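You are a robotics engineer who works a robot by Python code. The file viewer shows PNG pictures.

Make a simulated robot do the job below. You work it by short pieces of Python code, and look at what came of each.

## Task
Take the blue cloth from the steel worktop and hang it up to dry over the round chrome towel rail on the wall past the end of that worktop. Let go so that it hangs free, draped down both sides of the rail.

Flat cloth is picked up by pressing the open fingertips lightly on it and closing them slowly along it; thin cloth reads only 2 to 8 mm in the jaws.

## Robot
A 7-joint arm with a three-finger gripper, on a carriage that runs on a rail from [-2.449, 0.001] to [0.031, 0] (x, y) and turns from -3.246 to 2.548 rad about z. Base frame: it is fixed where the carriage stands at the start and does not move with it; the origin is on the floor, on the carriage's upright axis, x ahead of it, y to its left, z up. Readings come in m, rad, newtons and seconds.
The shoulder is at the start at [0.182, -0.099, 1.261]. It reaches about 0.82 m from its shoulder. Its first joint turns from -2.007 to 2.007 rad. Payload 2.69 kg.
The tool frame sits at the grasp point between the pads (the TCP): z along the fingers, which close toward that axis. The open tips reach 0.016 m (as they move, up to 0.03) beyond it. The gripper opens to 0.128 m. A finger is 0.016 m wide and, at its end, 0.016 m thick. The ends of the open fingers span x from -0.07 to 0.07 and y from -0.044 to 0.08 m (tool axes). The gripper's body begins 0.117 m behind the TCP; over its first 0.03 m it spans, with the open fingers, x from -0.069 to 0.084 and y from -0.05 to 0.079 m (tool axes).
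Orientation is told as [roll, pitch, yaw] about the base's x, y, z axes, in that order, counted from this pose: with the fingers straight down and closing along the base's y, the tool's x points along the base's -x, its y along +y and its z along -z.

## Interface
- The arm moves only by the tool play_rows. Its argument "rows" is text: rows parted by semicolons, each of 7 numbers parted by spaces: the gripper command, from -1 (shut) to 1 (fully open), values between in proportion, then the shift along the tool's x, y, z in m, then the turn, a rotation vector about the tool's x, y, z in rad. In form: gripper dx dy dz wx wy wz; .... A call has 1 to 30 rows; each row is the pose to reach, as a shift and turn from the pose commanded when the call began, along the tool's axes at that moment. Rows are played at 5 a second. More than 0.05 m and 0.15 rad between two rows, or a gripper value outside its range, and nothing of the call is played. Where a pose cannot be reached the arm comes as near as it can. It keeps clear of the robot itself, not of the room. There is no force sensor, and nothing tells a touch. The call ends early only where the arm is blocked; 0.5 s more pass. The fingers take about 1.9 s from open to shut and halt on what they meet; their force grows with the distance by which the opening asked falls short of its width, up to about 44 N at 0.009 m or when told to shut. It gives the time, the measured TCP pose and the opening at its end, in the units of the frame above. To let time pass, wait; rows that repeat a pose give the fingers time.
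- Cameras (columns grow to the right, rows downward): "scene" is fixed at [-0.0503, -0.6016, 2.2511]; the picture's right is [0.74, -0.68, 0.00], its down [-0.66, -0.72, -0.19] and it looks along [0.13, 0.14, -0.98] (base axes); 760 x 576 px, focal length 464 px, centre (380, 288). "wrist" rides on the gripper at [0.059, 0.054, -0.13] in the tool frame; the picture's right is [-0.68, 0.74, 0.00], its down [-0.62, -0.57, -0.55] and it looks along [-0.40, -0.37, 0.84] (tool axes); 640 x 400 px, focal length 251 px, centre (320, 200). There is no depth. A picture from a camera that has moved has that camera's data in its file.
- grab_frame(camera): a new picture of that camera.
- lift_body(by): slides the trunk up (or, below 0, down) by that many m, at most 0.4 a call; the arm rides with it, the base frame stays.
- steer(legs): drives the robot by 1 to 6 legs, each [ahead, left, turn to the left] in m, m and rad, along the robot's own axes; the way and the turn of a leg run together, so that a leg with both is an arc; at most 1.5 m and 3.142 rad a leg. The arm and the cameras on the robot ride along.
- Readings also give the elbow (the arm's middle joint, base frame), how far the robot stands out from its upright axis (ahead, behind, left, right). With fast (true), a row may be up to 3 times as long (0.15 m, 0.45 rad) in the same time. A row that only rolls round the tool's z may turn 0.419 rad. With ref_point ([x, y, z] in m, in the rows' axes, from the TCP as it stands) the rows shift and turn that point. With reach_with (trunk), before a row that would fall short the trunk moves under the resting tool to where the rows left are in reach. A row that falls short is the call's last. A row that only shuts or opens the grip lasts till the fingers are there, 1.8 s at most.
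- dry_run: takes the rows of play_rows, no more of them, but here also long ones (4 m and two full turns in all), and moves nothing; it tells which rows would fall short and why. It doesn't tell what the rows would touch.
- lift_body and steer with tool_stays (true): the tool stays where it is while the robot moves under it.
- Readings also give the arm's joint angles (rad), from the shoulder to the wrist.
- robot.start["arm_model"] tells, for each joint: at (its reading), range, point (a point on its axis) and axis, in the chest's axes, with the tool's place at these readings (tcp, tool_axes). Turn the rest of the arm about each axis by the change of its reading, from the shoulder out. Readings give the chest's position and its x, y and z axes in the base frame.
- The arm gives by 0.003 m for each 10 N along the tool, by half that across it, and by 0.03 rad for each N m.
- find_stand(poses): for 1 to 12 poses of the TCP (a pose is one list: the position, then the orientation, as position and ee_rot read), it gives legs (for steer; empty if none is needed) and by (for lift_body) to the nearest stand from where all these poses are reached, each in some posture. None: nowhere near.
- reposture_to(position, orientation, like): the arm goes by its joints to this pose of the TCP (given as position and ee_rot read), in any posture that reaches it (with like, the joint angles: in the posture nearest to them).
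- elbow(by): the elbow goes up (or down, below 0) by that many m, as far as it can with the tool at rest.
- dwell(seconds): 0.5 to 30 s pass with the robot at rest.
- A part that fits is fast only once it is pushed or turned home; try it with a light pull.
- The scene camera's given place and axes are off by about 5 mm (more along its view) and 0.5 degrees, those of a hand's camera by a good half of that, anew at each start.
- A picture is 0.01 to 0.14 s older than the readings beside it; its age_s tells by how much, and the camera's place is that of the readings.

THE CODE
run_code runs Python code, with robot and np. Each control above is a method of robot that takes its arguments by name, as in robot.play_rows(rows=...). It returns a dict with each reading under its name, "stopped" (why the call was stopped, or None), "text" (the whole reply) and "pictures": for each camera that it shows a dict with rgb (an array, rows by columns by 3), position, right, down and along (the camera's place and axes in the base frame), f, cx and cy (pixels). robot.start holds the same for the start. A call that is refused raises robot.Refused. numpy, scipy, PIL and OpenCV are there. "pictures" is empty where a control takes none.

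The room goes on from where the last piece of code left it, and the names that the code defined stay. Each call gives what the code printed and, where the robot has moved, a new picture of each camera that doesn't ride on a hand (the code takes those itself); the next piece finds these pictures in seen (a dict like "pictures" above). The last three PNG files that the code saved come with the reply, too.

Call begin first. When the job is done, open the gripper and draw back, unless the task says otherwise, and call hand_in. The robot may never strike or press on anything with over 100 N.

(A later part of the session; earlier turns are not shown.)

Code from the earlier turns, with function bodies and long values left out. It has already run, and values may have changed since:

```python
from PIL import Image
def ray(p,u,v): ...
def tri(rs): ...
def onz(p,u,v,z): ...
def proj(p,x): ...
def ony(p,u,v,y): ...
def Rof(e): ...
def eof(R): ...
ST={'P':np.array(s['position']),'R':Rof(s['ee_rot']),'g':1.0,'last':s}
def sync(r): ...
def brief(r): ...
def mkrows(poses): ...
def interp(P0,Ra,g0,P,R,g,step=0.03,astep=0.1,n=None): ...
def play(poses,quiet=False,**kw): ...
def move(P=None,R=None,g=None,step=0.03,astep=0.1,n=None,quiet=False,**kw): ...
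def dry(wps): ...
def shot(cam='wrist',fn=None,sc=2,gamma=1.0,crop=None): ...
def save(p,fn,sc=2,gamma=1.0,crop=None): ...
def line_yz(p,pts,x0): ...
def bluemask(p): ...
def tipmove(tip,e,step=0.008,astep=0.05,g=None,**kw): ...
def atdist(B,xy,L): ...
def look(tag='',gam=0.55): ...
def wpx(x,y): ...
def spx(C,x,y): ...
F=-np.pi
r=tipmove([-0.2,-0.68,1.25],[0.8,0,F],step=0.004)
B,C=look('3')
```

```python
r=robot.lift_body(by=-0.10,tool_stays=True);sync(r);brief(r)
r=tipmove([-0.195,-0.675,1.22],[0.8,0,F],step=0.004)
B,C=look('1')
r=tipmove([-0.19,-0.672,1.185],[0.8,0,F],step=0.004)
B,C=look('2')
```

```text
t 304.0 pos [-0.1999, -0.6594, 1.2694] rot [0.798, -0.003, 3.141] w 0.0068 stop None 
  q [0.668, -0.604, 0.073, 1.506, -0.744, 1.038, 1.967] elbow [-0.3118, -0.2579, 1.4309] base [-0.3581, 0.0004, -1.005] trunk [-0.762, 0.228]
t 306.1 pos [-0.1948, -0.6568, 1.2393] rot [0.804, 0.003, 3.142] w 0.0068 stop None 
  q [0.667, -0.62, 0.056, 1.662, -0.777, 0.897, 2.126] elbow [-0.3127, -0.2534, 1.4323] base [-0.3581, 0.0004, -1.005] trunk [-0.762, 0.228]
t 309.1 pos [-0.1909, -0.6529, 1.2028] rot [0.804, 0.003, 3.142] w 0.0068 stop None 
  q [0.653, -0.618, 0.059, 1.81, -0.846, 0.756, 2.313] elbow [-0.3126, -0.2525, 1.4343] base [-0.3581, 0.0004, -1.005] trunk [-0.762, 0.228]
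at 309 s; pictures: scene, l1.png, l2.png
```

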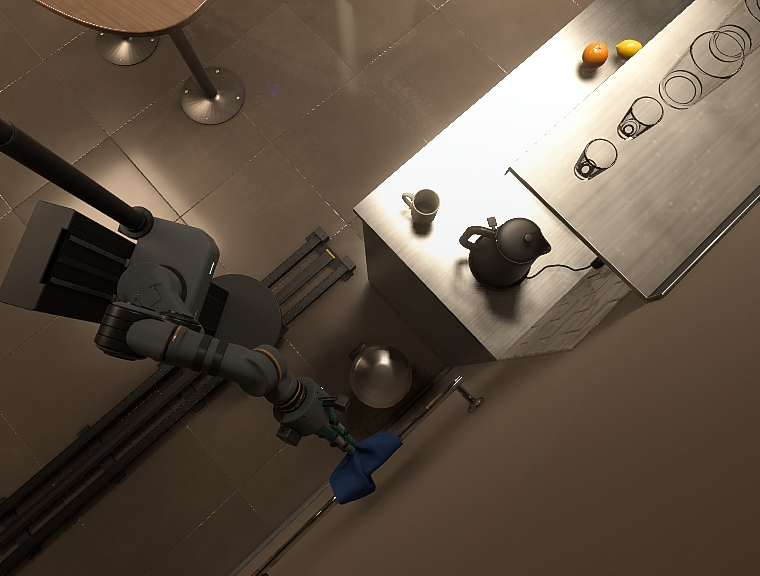

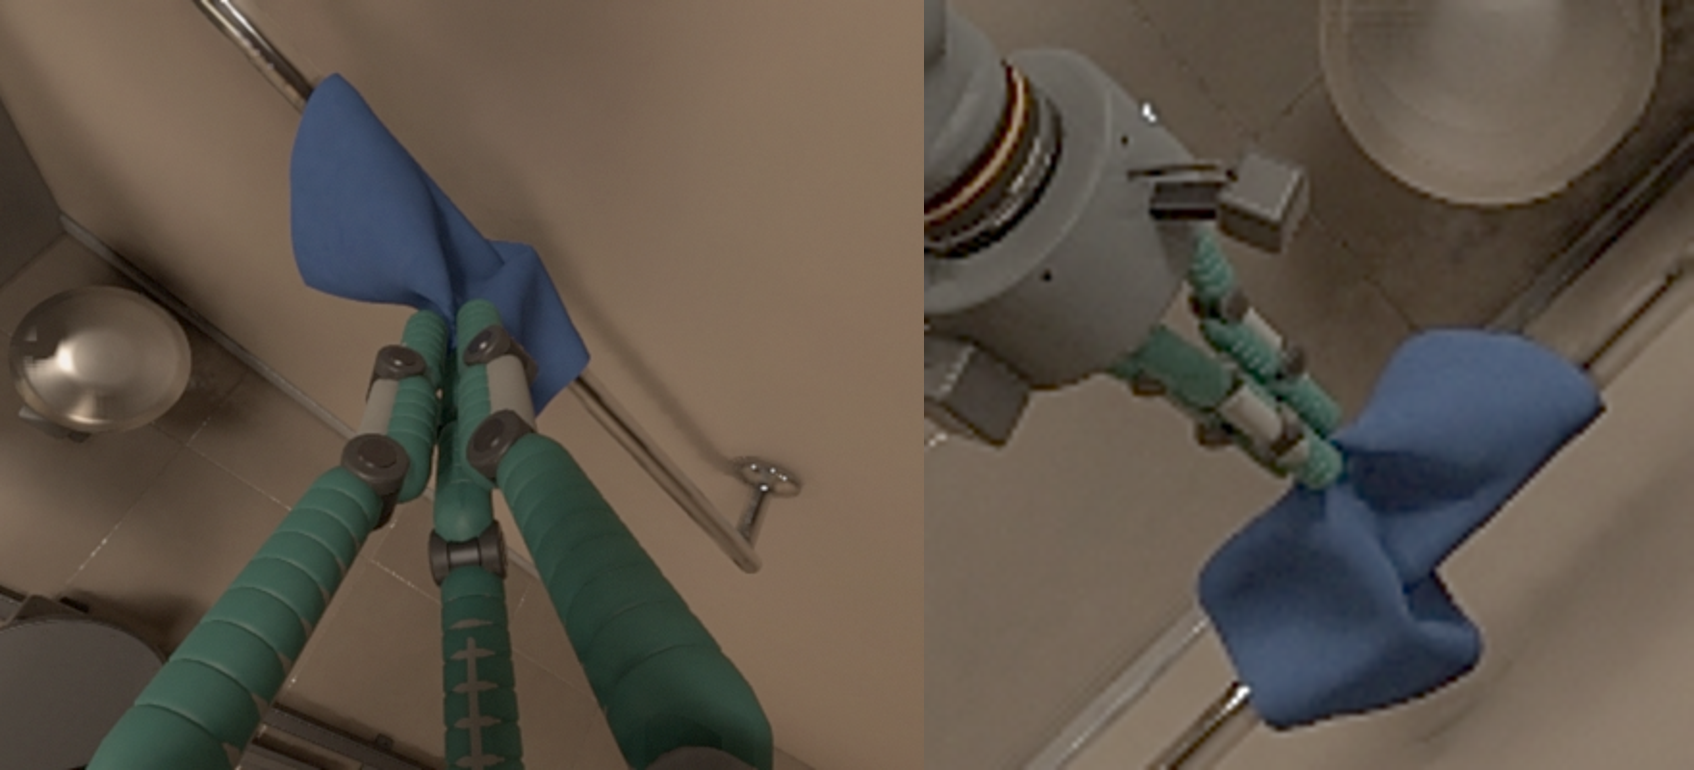

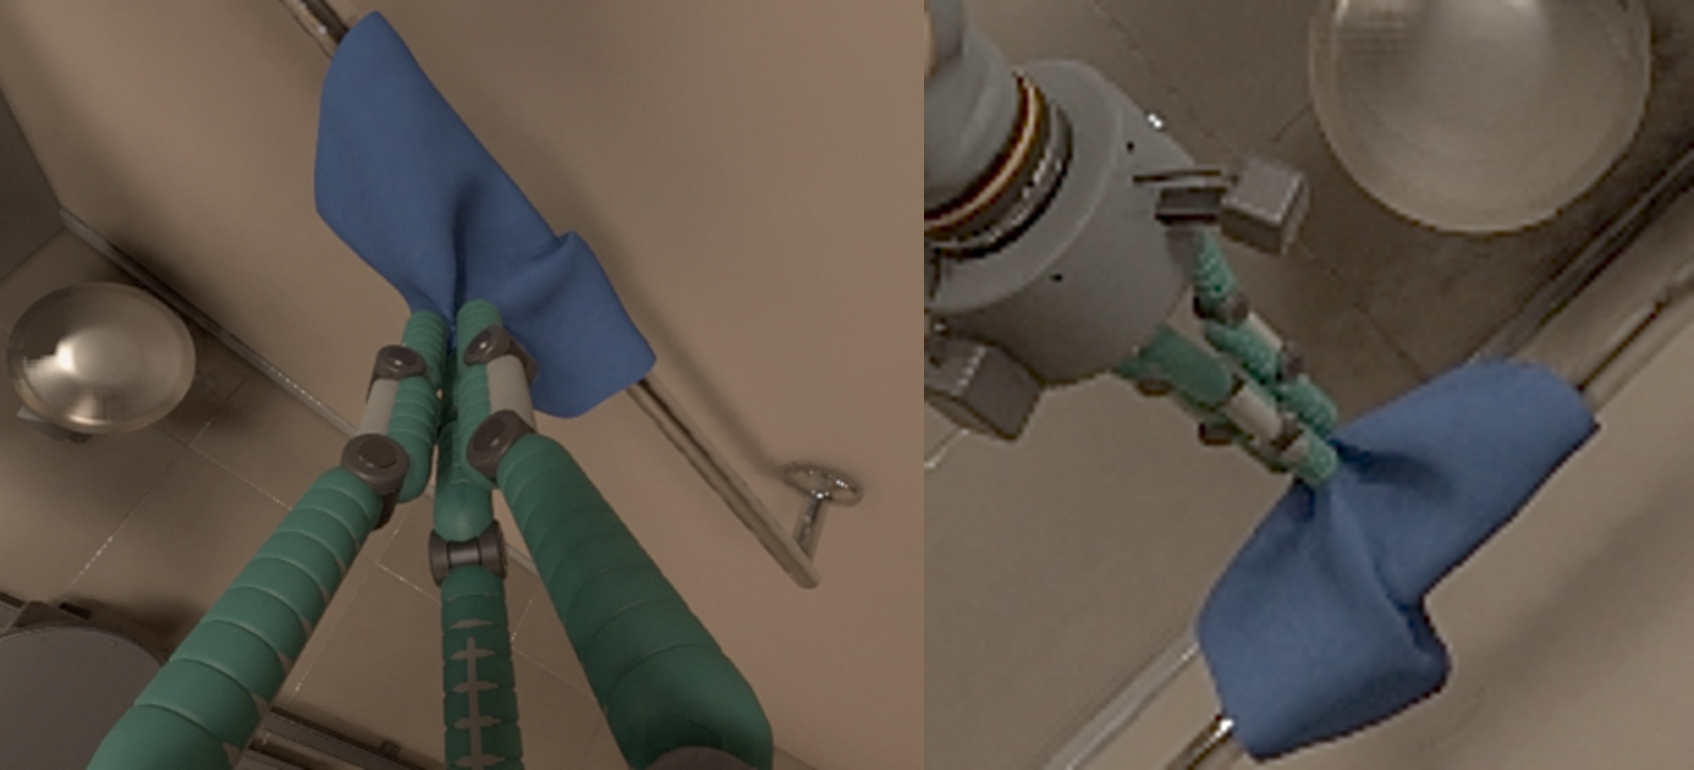

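```python
print('right corner',tri([ray(B,*wpx(318,208)),ray(C,*spx(C,1470,366))]))
print('right cross',tri([ray(B,*wpx(372,14)),ray(C,*spx(C,1598,424))]))
print('left cross',tri([ray(B,*wpx(655,360)),ray(C,*spx(C,1258,760))]))
r=robot.lift_body(by=-0.06,tool_stays=True);sync(r);brief(r)
r=tipmove([-0.19,-0.682,1.15],[1.0,0,F],step=0.003,astep=0.02)
B,C=look('1')
```

```text
right corner (array([-0.13  , -0.6879,  1.144 ]), [0.0026, 0.0026])
right cross (array([-0.1037, -0.7356,  1.1825]), [0.0035, 0.0035])
left cross (array([-0.2913, -0.7406,  1.175 ]), [0.0018, 0.0018])
t 310.7 pos [-0.1901, -0.6538, 1.2025] rot [0.804, 0.003, 3.142] w 0.0068 stop None 
  q [0.648, -0.609, 0.054, 1.553, -0.766, 1.014, 2.026] elbow [-0.3096, -0.2483, 1.3703] base [-0.3581, 0.0004, -1.005] trunk [-0.702, 0.288]
t 313.5 pos [-0.1897, -0.6579, 1.1658] rot [1.002, 0.0, -3.138] w 0.0068 stop None 
  q [0.579, -0.564, -0.033, 2.005, -1.269, 0.597, 2.798] elbow [-0.3103, -0.2281, 1.3737] base [-0.3581, 0.0004, -1.005] trunk [-0.702, 0.288]
at 314 s; pictures: scene, l1.png
```

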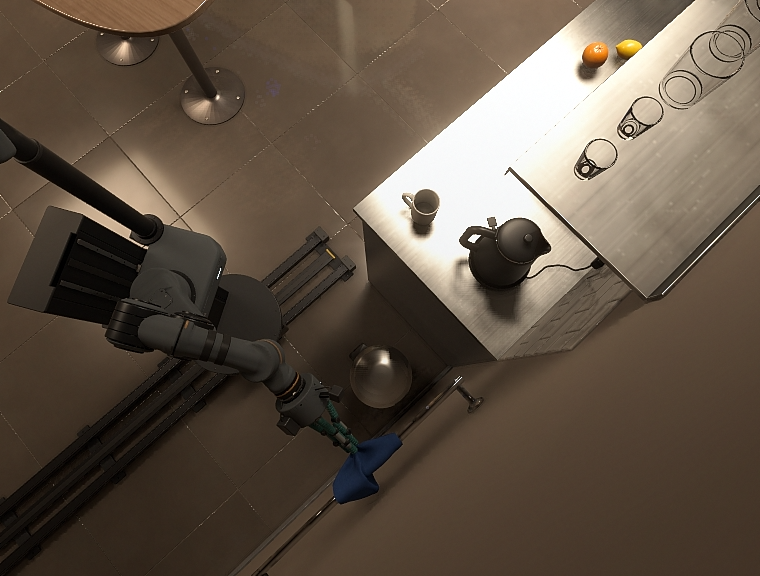

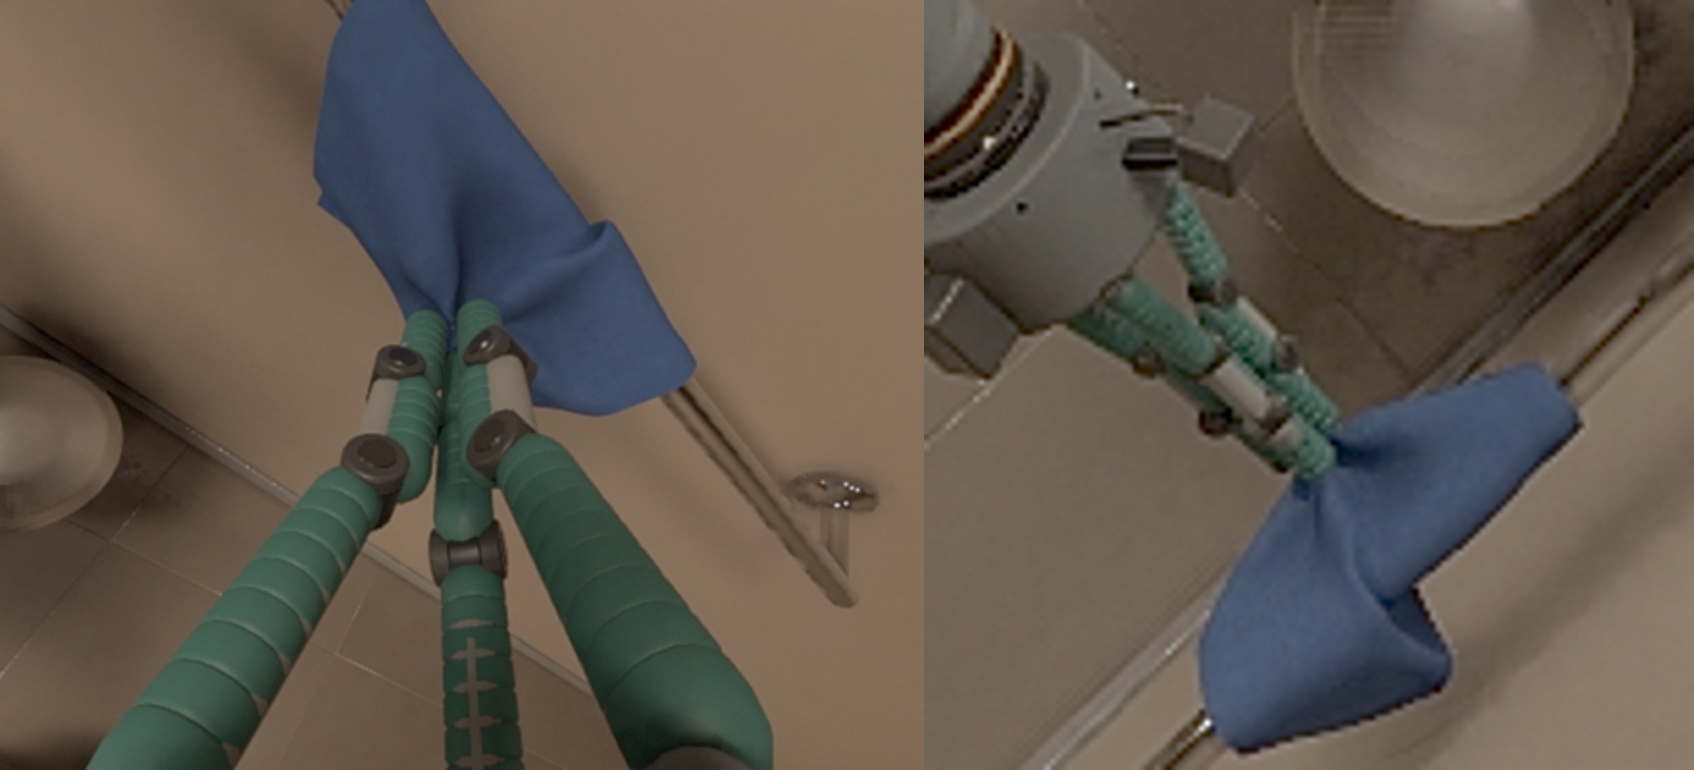

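```python
for nm,xy in (('front R',(315,178)),('back R',(319,204)),('left a',(600,415)),('left b',(535,403))):
    print(nm,[ony(B,*wpx(*xy),y).round(3).tolist() for y in (-0.69,-0.705,-0.72,-0.74,-0.76)])
save(B,'w1.png',sc=3,gamma=0.6,crop=(180,0,520,280))
```

```text
front R [[-0.121, -0.69, 1.142], [-0.12, -0.705, 1.124], [-0.118, -0.72, 1.105], [-0.116, -0.74, 1.081], [-0.115, -0.76, 1.056]]
back R [[-0.127, -0.69, 1.134], [-0.126, -0.705, 1.114], [-0.126, -0.72, 1.095], [-0.125, -0.74, 1.069], [-0.124, -0.76, 1.043]]
left a [[-0.256, -0.69, 1.162], [-0.273, -0.705, 1.147], [-0.289, -0.72, 1.131], [-0.312, -0.74, 1.11], [-0.334, -0.76, 1.089]]
left b [[-0.242, -0.69, 1.138], [-0.257, -0.705, 1.12], [-0.271, -0.72, 1.101], [-0.291, -0.74, 1.075], [-0.311, -0.76, 1.05]]
at 314 s; pictures: w1.png
```

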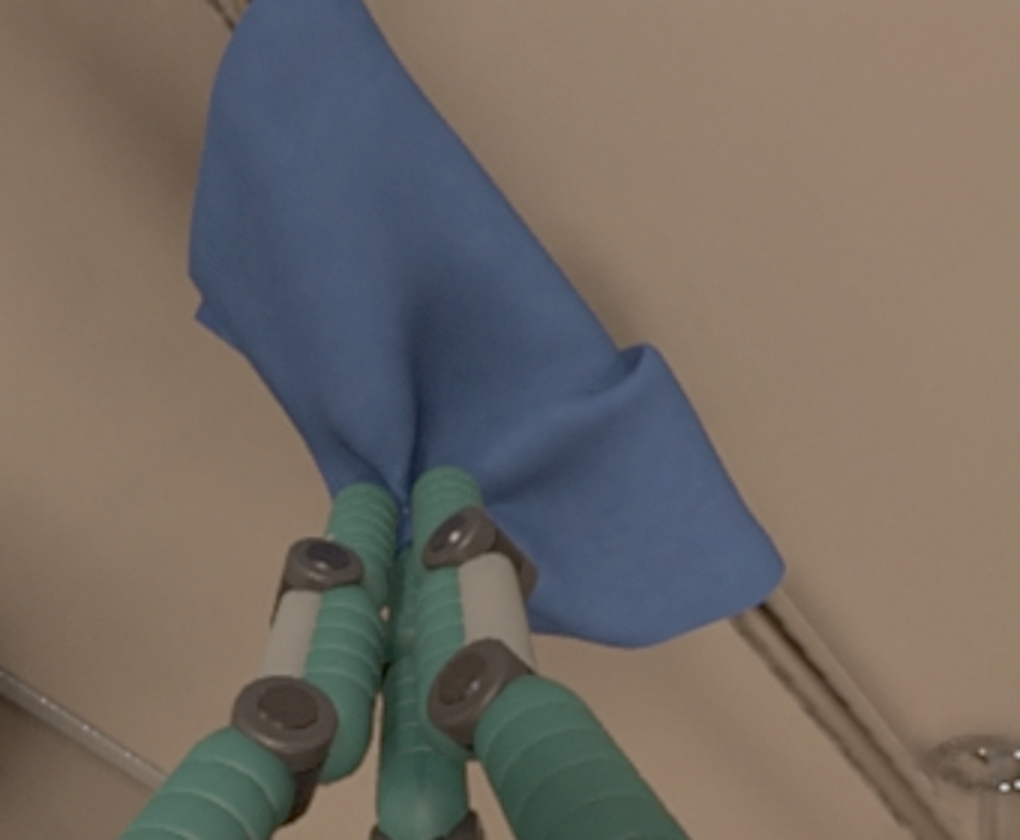

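```python
r=tipmove([-0.193,-0.682,1.132],[0.88,0,F],step=0.002,astep=0.02)
B,C=look('1')
save(B,'w1.png',sc=3,gamma=0.6,crop=(180,0,520,280))
```

```text
t 316.0 pos [-0.1936, -0.6613, 1.1512] rot [0.88, -0.001, -3.14] w 0.0068 stop None 
  q [0.632, -0.592, 0.03, 1.876, -0.969, 0.668, 2.464] elbow [-0.31, -0.2454, 1.3737] base [-0.3581, 0.0004, -1.005] trunk [-0.702, 0.288]
at 316 s; pictures: scene, l1.png, w1.png
```

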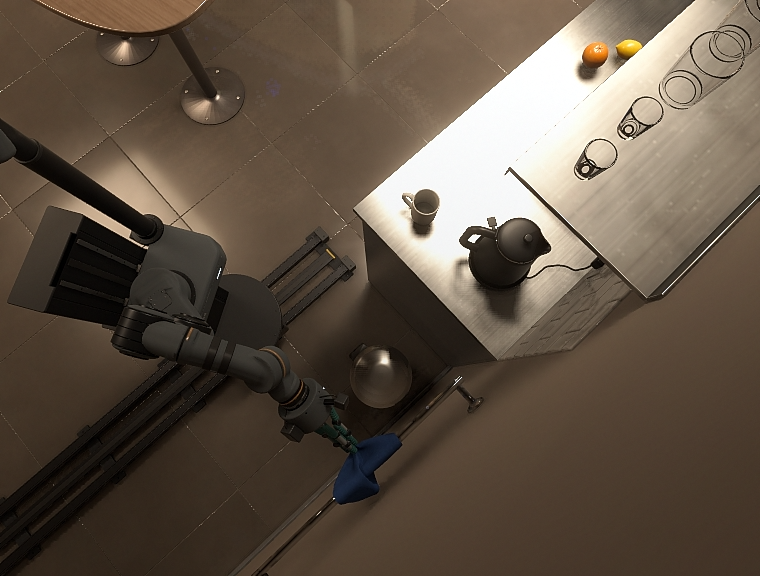

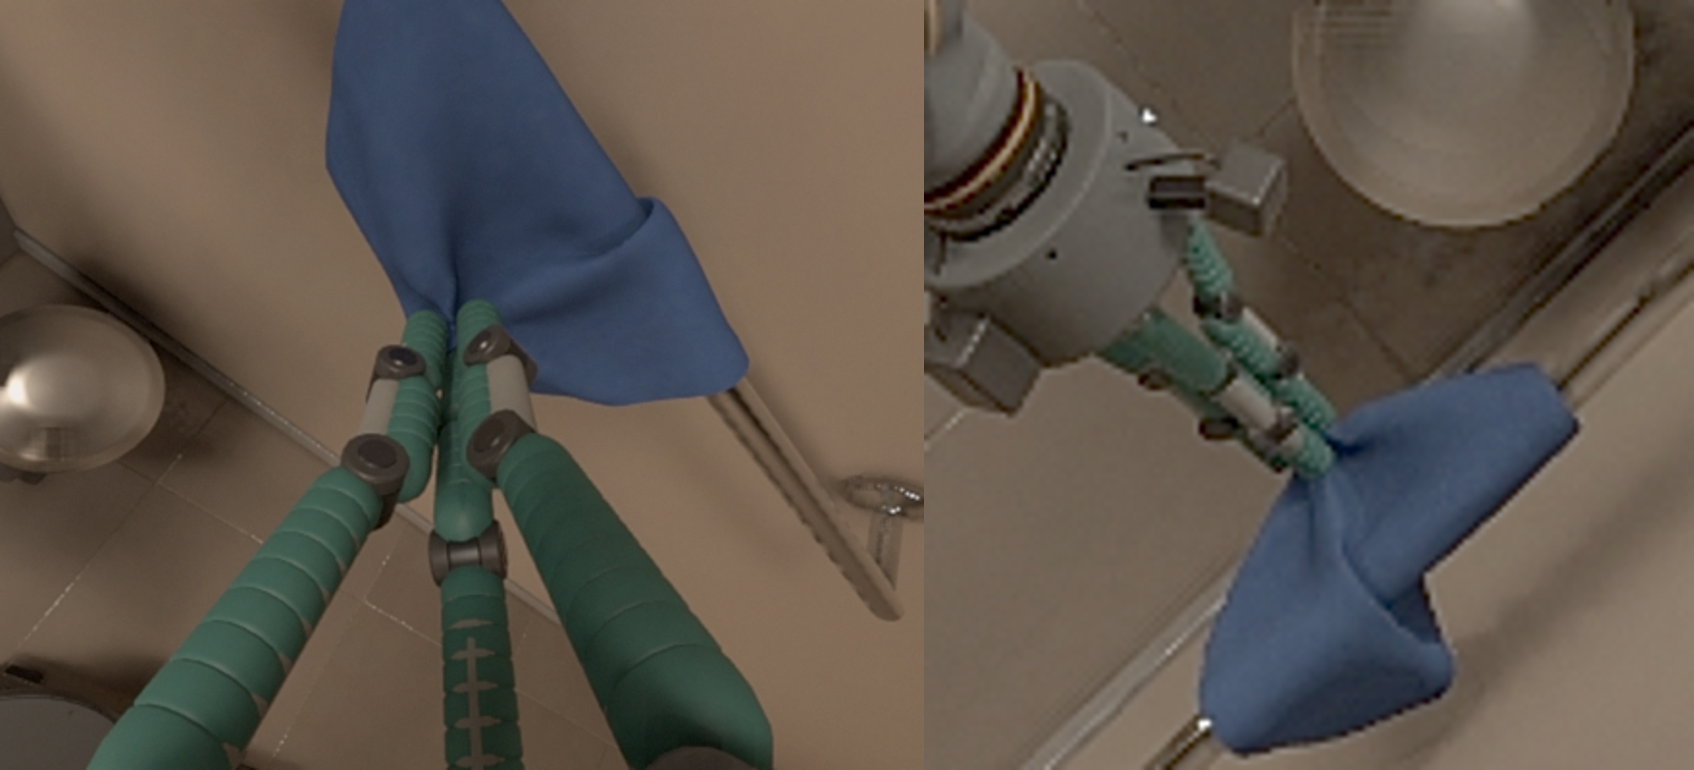

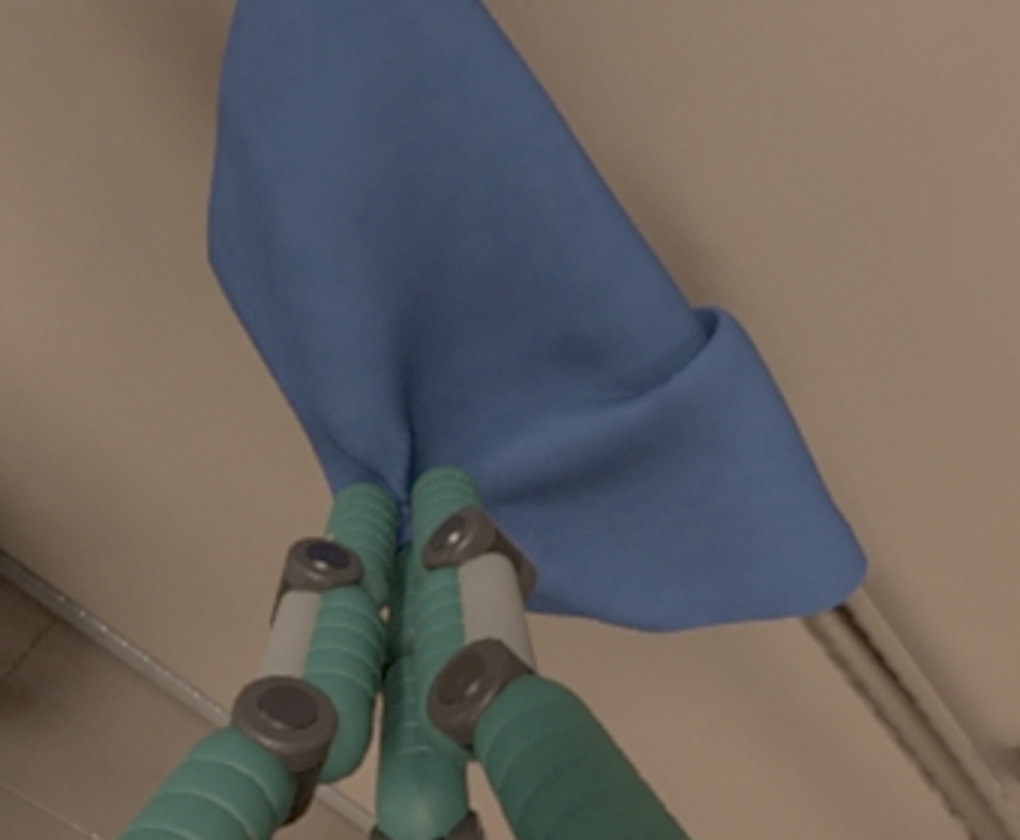

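```python
r=move(g=-0.8,n=5)
B,C=look('1')
r=move(g=-0.45,n=6)
robot.dwell(seconds=1.0)
B,C=look('2')
```

```text
t 317.8 pos [-0.1936, -0.6612, 1.1514] rot [0.88, -0.001, -3.14] w 0.0128 stop None 
  q [0.632, -0.592, 0.03, 1.878, -0.969, 0.668, 2.464] elbow [-0.31, -0.2454, 1.3737] base [-0.3581, 0.0004, -1.005] trunk [-0.702, 0.288]
t 320.0 pos [-0.1936, -0.6612, 1.1514] rot [0.88, -0.001, -3.14] w 0.0353 stop None 
  q [0.632, -0.592, 0.03, 1.878, -0.969, 0.668, 2.464] elbow [-0.31, -0.2454, 1.3737] base [-0.3581, 0.0004, -1.005] trunk [-0.702, 0.288]
at 321 s; pictures: scene, l1.png, l2.png
```

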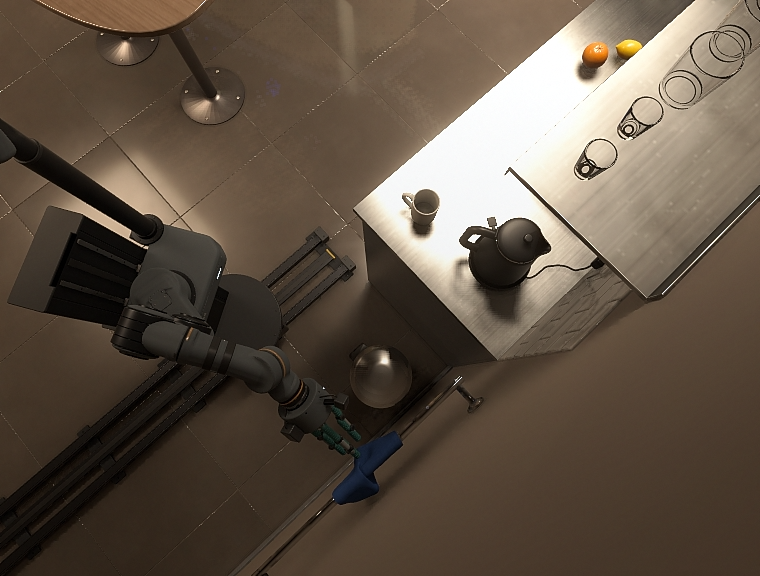

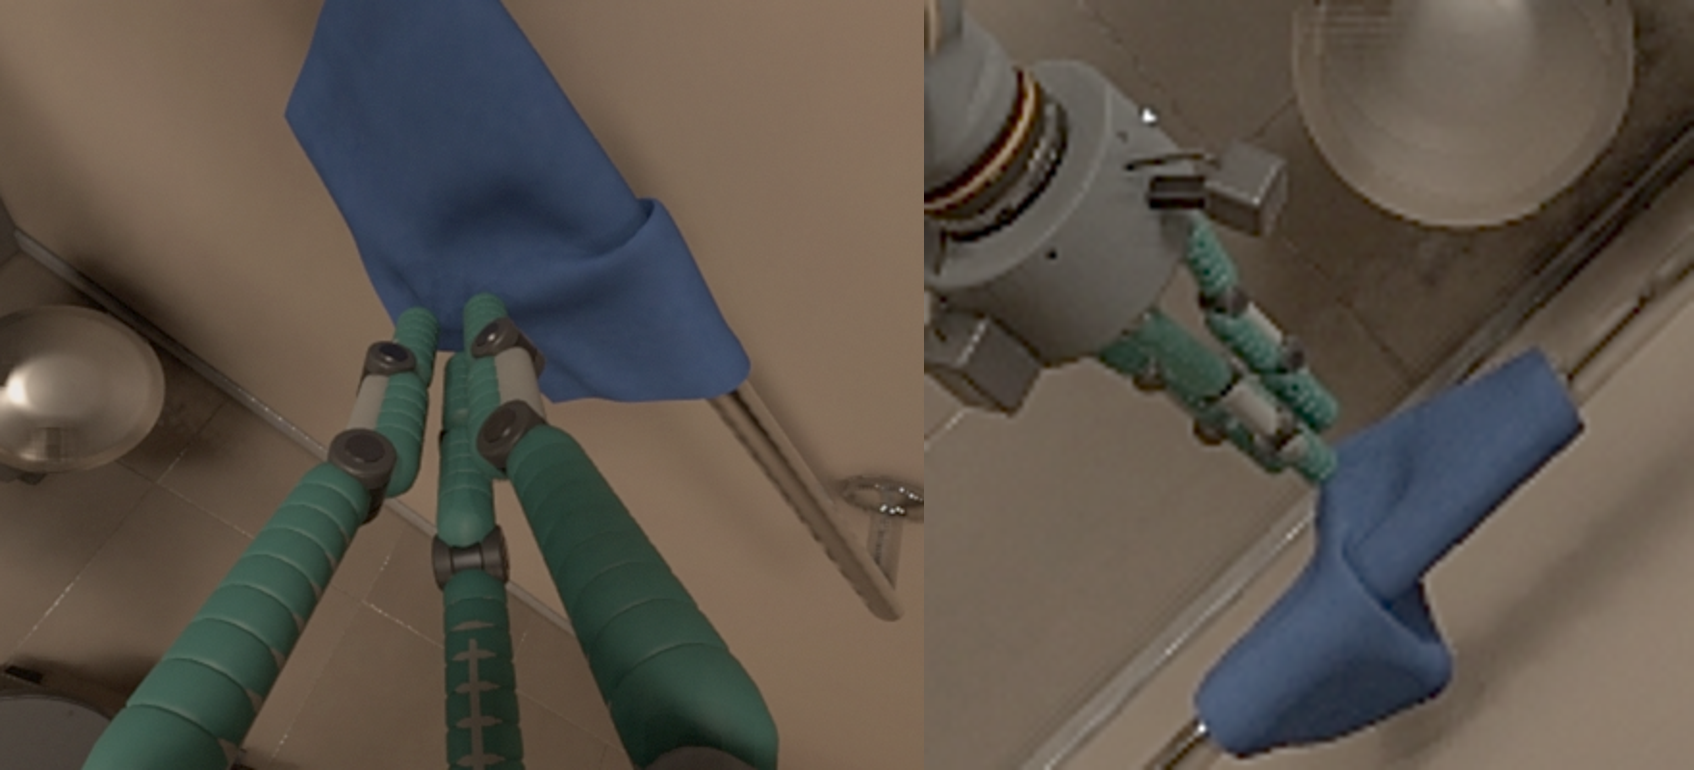

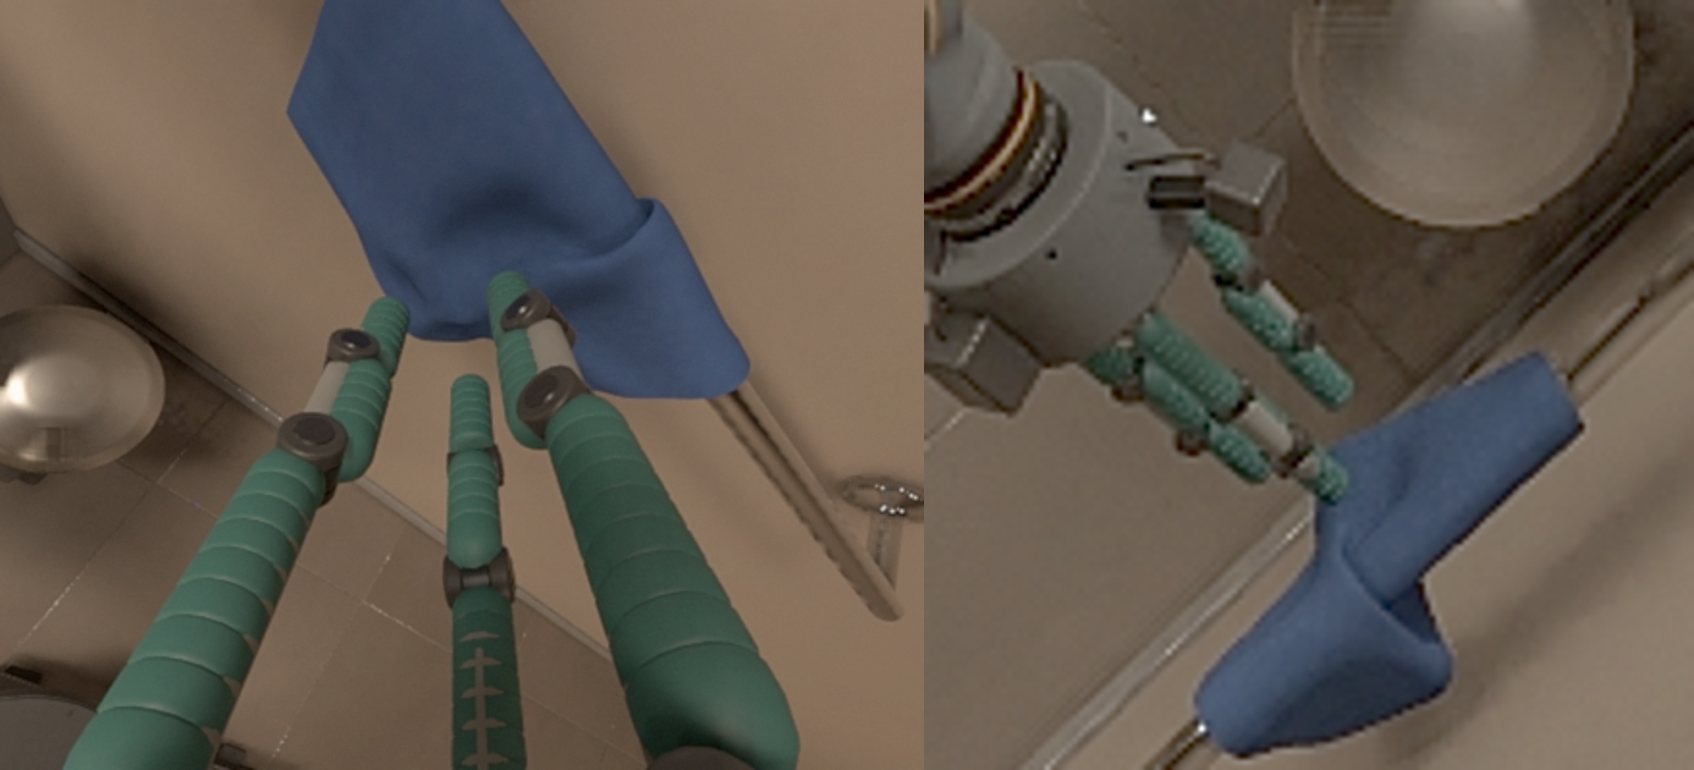

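```python
r=move(ST['P']+np.array([0,0.08,0.03]),step=0.01)
r=move(g=1,n=3)
C0=shot('scene')
B,C=look('1')
# side view from the worktop side, looking along the rail towards -x
dry([([-0.06,-0.58,1.16],Rof([0.9,0,F])),([-0.05,-0.62,1.10],Rof([1.0,0,F-0.3]))])
```

```text
t 323.3 pos [-0.1932, -0.5802, 1.1785] rot [0.88, -0.001, -3.138] w 0.0348 stop None 
  q [0.541, -0.646, -0.241, 2.032, -1.009, 0.881, 2.429] elbow [-0.3381, -0.1817, 1.3767] base [-0.3581, 0.0004, -1.005] trunk [-0.702, 0.288]
t 325.2 pos [-0.1934, -0.5798, 1.1787] rot [0.88, -0.001, -3.14] w 0.128 stop None 
  q [0.541, -0.646, -0.243, 2.03, -1.009, 0.883, 2.428] elbow [-0.3381, -0.1817, 1.3767] base [-0.3581, 0.0004, -1.005] trunk [-0.702, 0.288]
every row is in reach
at 325 s; pictures: scene, l1.png
```

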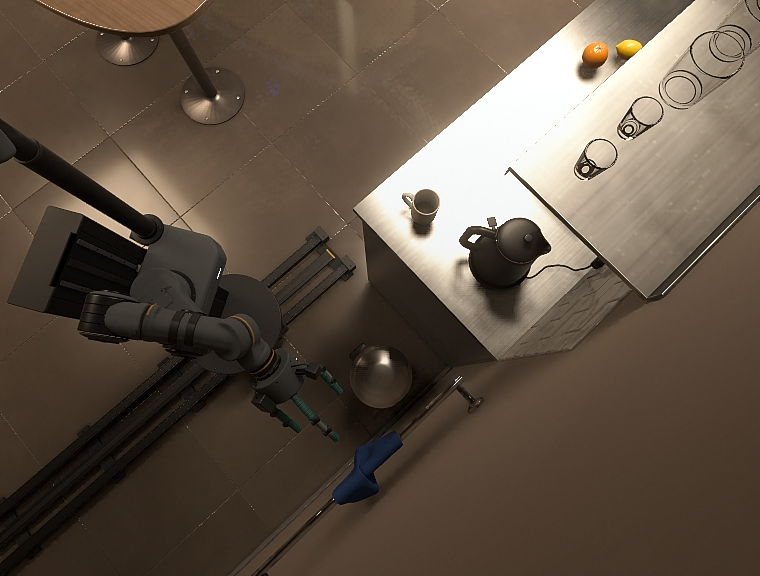

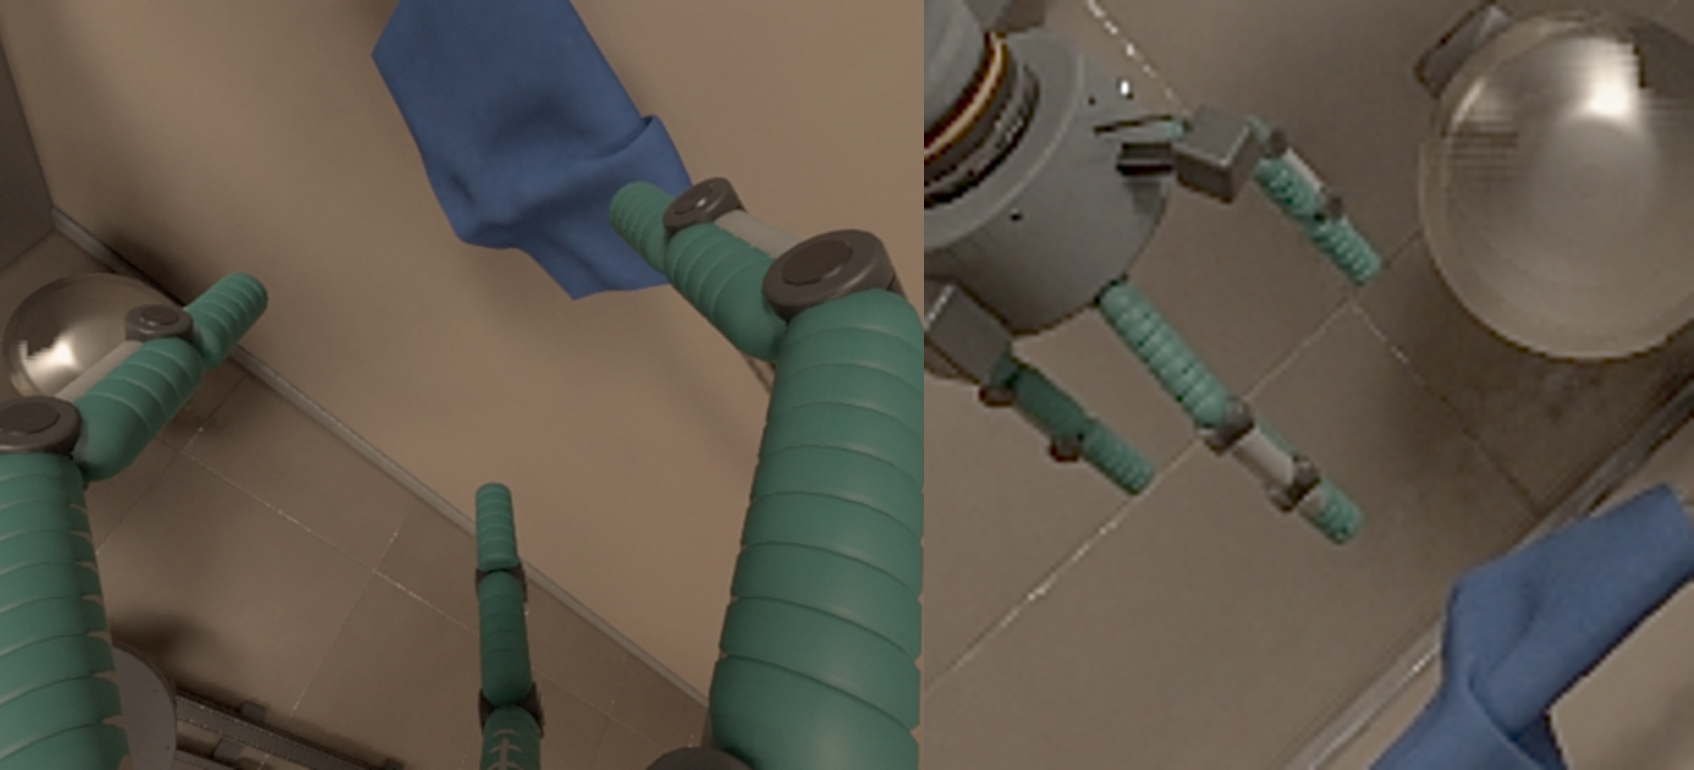

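```python
r=move([-0.25,-0.52,1.18],Rof([0.4,0,F]),step=0.02,astep=0.08,g=-0.9,quiet=True)
r=move([-0.27,-0.52,1.18],Rof([0.0,0,-1.57]),astep=0.12,quiet=True)
r=move([-0.30,-0.52,1.18],Rof([-0.4,0,0]),astep=0.12)
r=robot.lift_body(by=-0.08,tool_stays=True);sync(r)
dry([([-0.40,-0.58,1.10],Rof([-0.8,0,0.5]))])
```

```text
t 333.7 pos [-0.3004, -0.5206, 1.1807] rot [-0.399, 0.0, 0.0] w 0.0052 stop None 
  q [1.154, -1.028, -0.023, 1.457, -0.651, 1.607, -1.593] elbow [-0.3992, -0.2054, 1.3752] base [-0.3581, 0.0004, -1.005] trunk [-0.702, 0.288]
every row is in reach
at 336 s; pictures: scene
```

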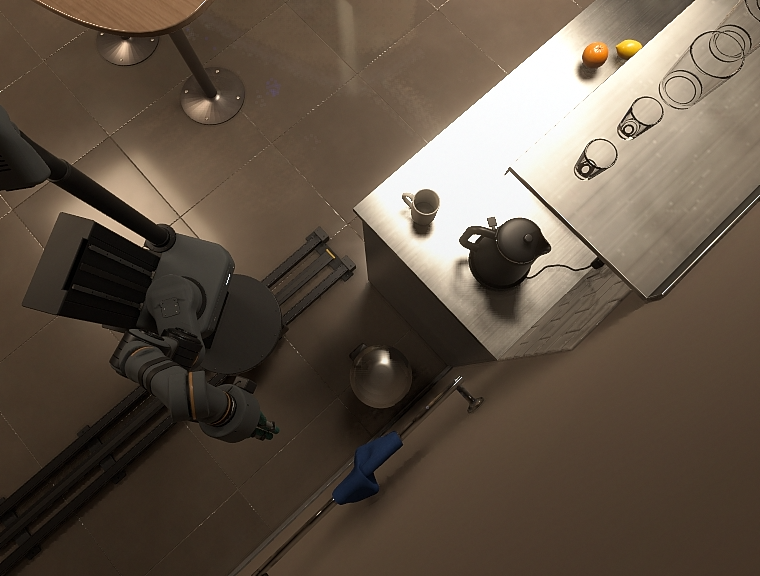

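```python
r=move([-0.38,-0.60,1.04],Rof([-0.8,0,0.5]),step=0.02,astep=0.08)
D1=shot('wrist','w1.png',gamma=0.65)
r=move([-0.38,-0.665,1.02],Rof([-0.75,0,0.8]),step=0.015,astep=0.06)
D2=shot('wrist','w2.png',gamma=0.65)
```

```text
t 338.2 pos [-0.3784, -0.6003, 1.0396] rot [-0.799, -0.004, 0.505] w 0.0052 stop None 
  q [1.761, -1.168, 0.176, 1.744, 0.504, 0.709, -2.731] elbow [-0.473, -0.1963, 1.2804] base [-0.3581, 0.0004, -1.005] trunk [-0.622, 0.368]
t 340.0 pos [-0.3804, -0.6664, 1.0197] rot [-0.745, -0.003, 0.797] w 0.0052 stop None 
  q [1.859, -1.194, 0.672, 0.976, 0.297, 1.258, -3.005] elbow [-0.4938, -0.2981, 1.2078] base [-0.3581, 0.0004, -1.005] trunk [-0.622, 0.368]
at 340 s; pictures: scene, w1.png, w2.png
```

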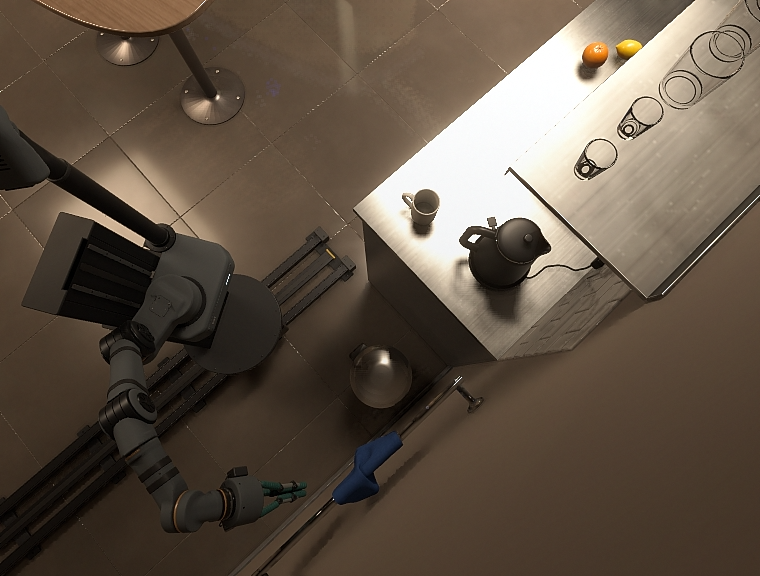

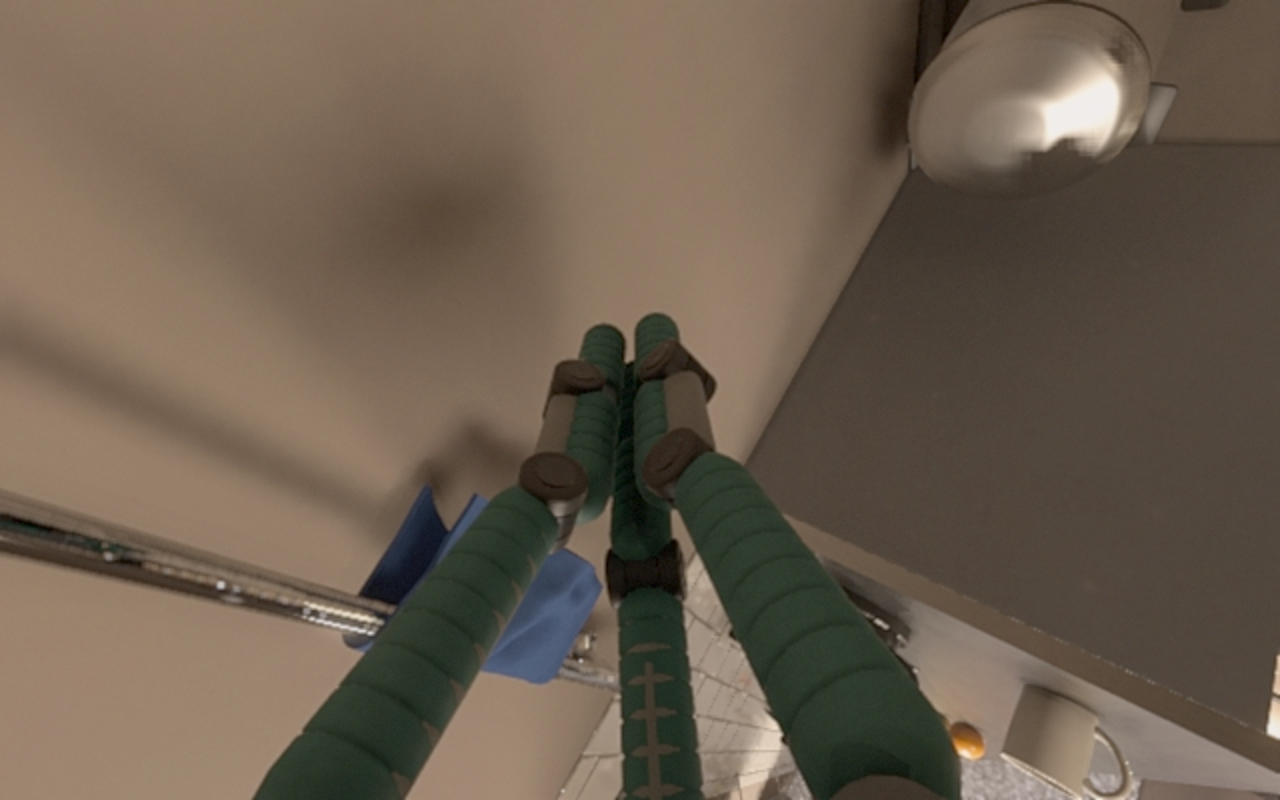

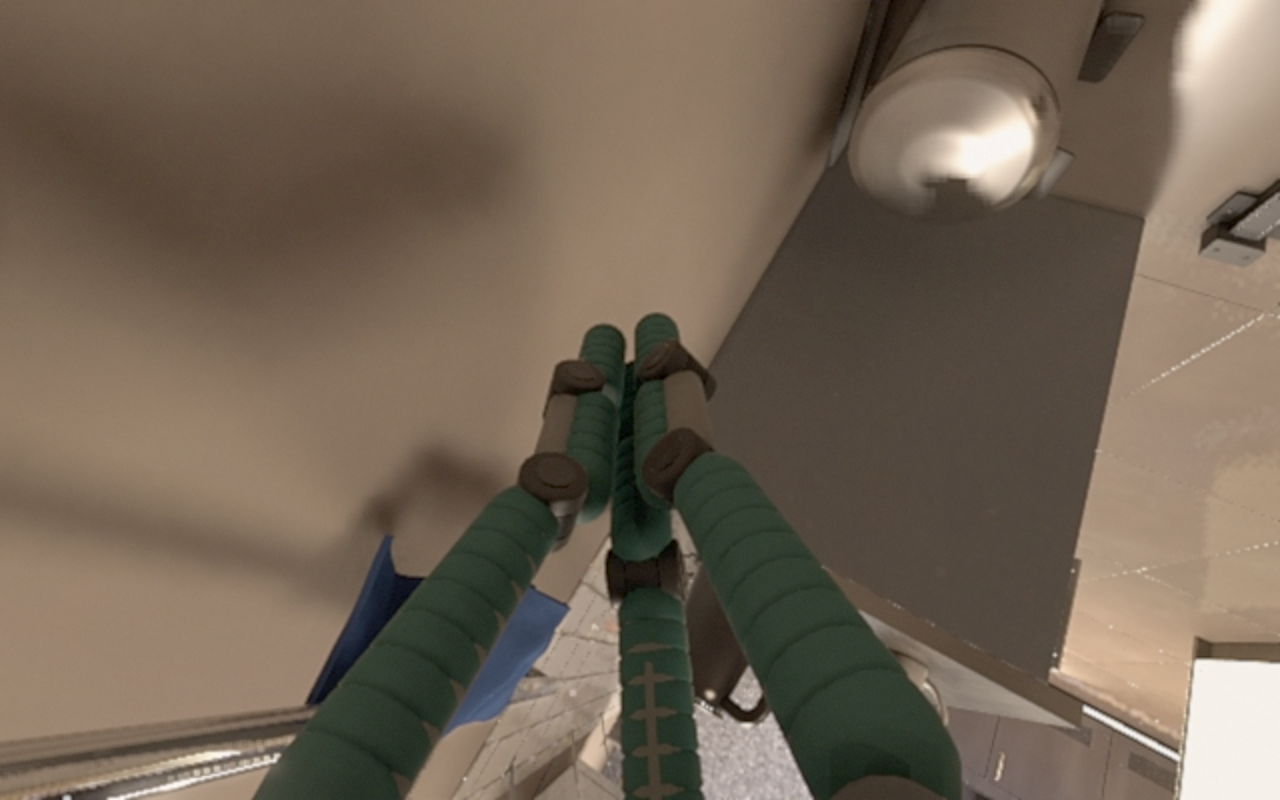

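```python
r=move([-0.41,-0.61,1.08],Rof([-0.75,0,0.55]),step=0.015,astep=0.06)
r=move(g=1,n=3)
D3=shot('wrist');
im=Image.fromarray((255*(D3['rgb']/255.)**0.6).astype(np.uint8)).rotate(180).resize((1600,1000),Image.BICUBIC);im.save('w1.png')
print(tri([ray(D1,430/2,486/2),ray(D2,389/2,535/2)]))
```

```text
t 341.7 pos [-0.4097, -0.6074, 1.0802] rot [-0.747, 0.003, 0.555] w 0.0052 stop None 
  q [1.768, -1.082, 0.255, 1.417, 0.265, 1.079, -2.749] elbow [-0.4821, -0.214, 1.2737] base [-0.3581, 0.0004, -1.005] trunk [-0.622, 0.368]
t 344.0 pos [-0.4099, -0.6075, 1.0802] rot [-0.745, 0.001, 0.555] w 0.1279 stop None 
  q [1.766, -1.08, 0.255, 1.415, 0.265, 1.08, -2.749] elbow [-0.4813, -0.2163, 1.2752] base [-0.3581, 0.0004, -1.005] trunk [-0.622, 0.368]
(array([-0.2652, -0.7785,  1.1031]), [0.0002, 0.0002])
at 344 s; pictures: scene, w1.png
```

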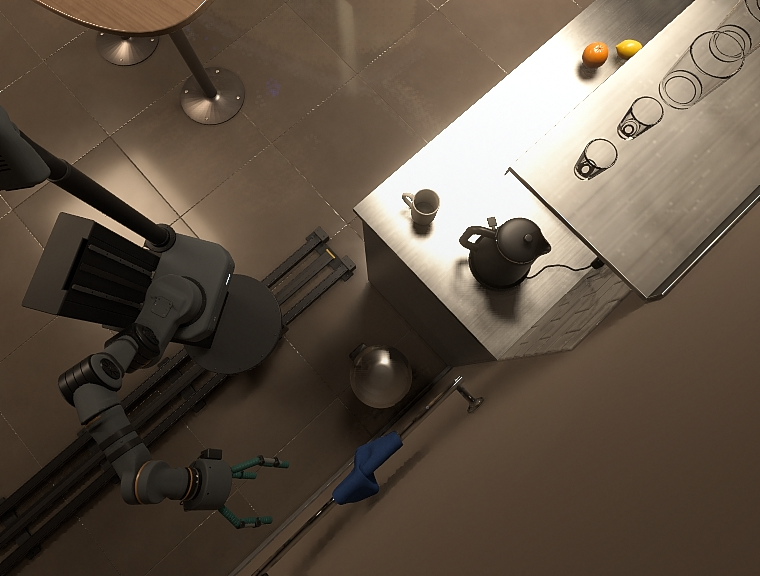

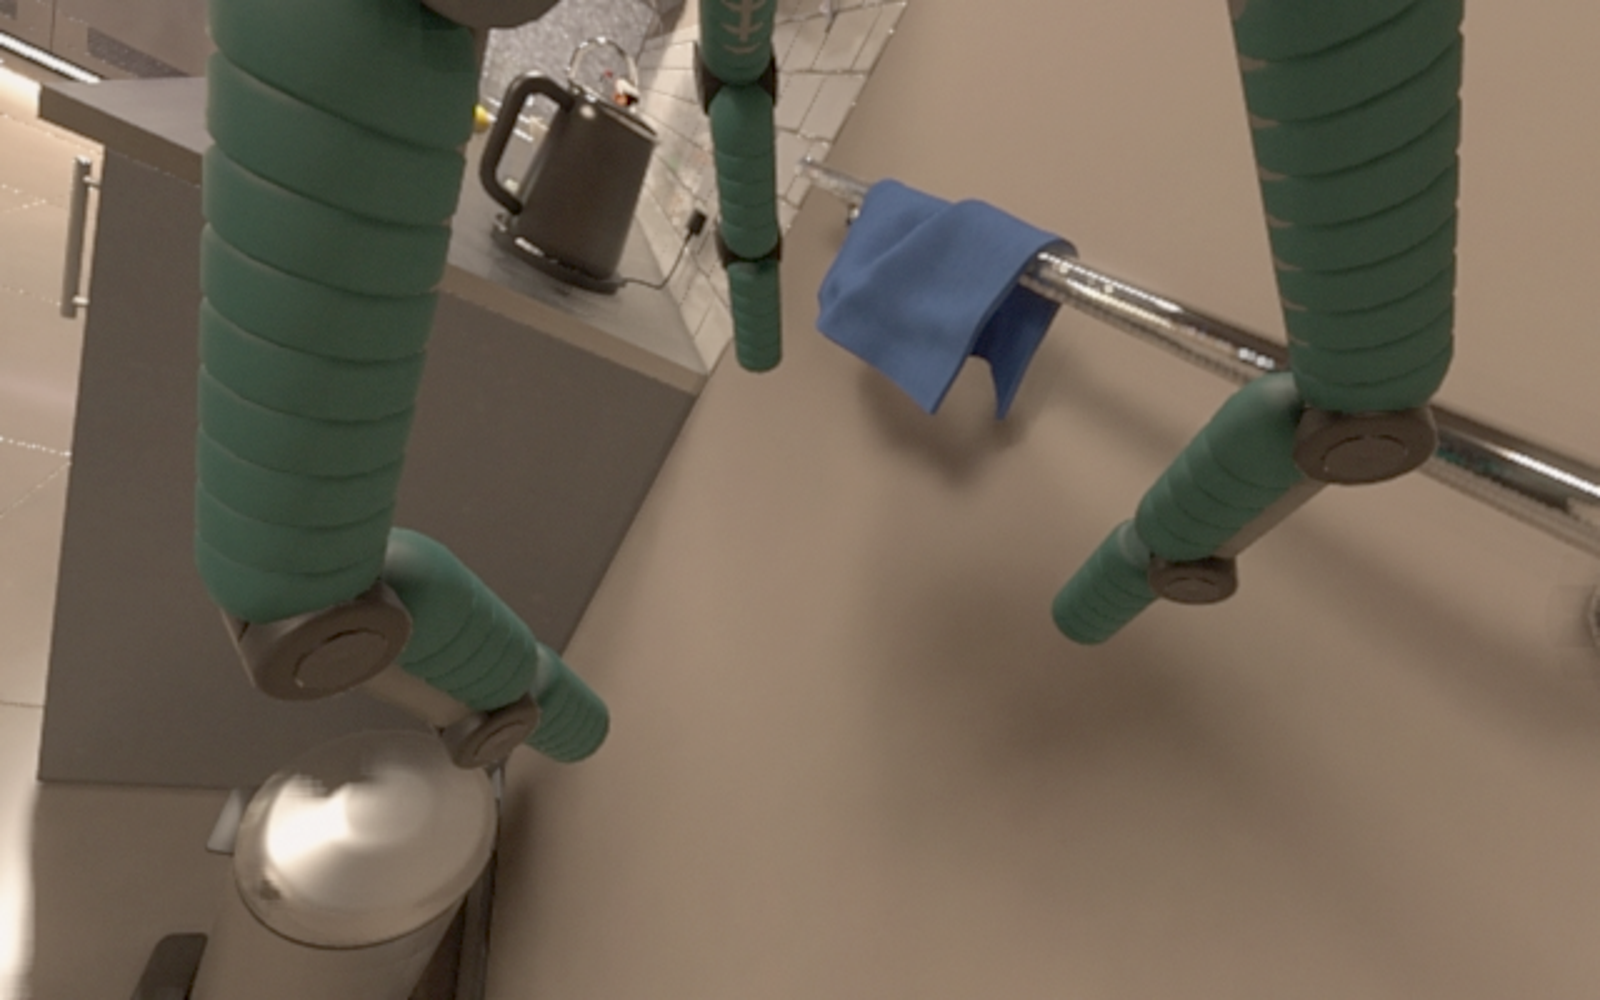

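```python
C=shot('scene');m=bluemask(C);m[:400]=0
vs,us=np.nonzero(m)
for z in (1.10,1.17):
    X=np.array([onz(C,u+.5,v+.5,z) for u,v in zip(us,vs)]);print(z,'x',X[:,0].min(),X[:,0].max(),'y',X[:,1].min(),X[:,1].max())
r=move([-0.33,-0.50,1.12],Rof([-0.6,0,0]),step=0.02,astep=0.08,quiet=True)
dry([([-0.05,-0.55,1.12],Rof([-0.6,0,-0.8])),([-0.03,-0.60,1.10],Rof([-0.7,0,-1.1]))])
```

```text
1.1 x -0.31334099857367376 -0.10838148091626912 y -0.7831424343750655 -0.6853510229729103
1.17 x -0.297345107773433 -0.10484946487583924 y -0.7721025851818986 -0.6802580061992992
would fall short: row 2 (row 2: the arm is stretched; short by 0.052 m and 0.279 rad; the last pose is in reach with the trunk moved by 0.25 m; with reach_with the robot looks for a place from which the rows are in reach)
at 346 s; pictures: scene
```

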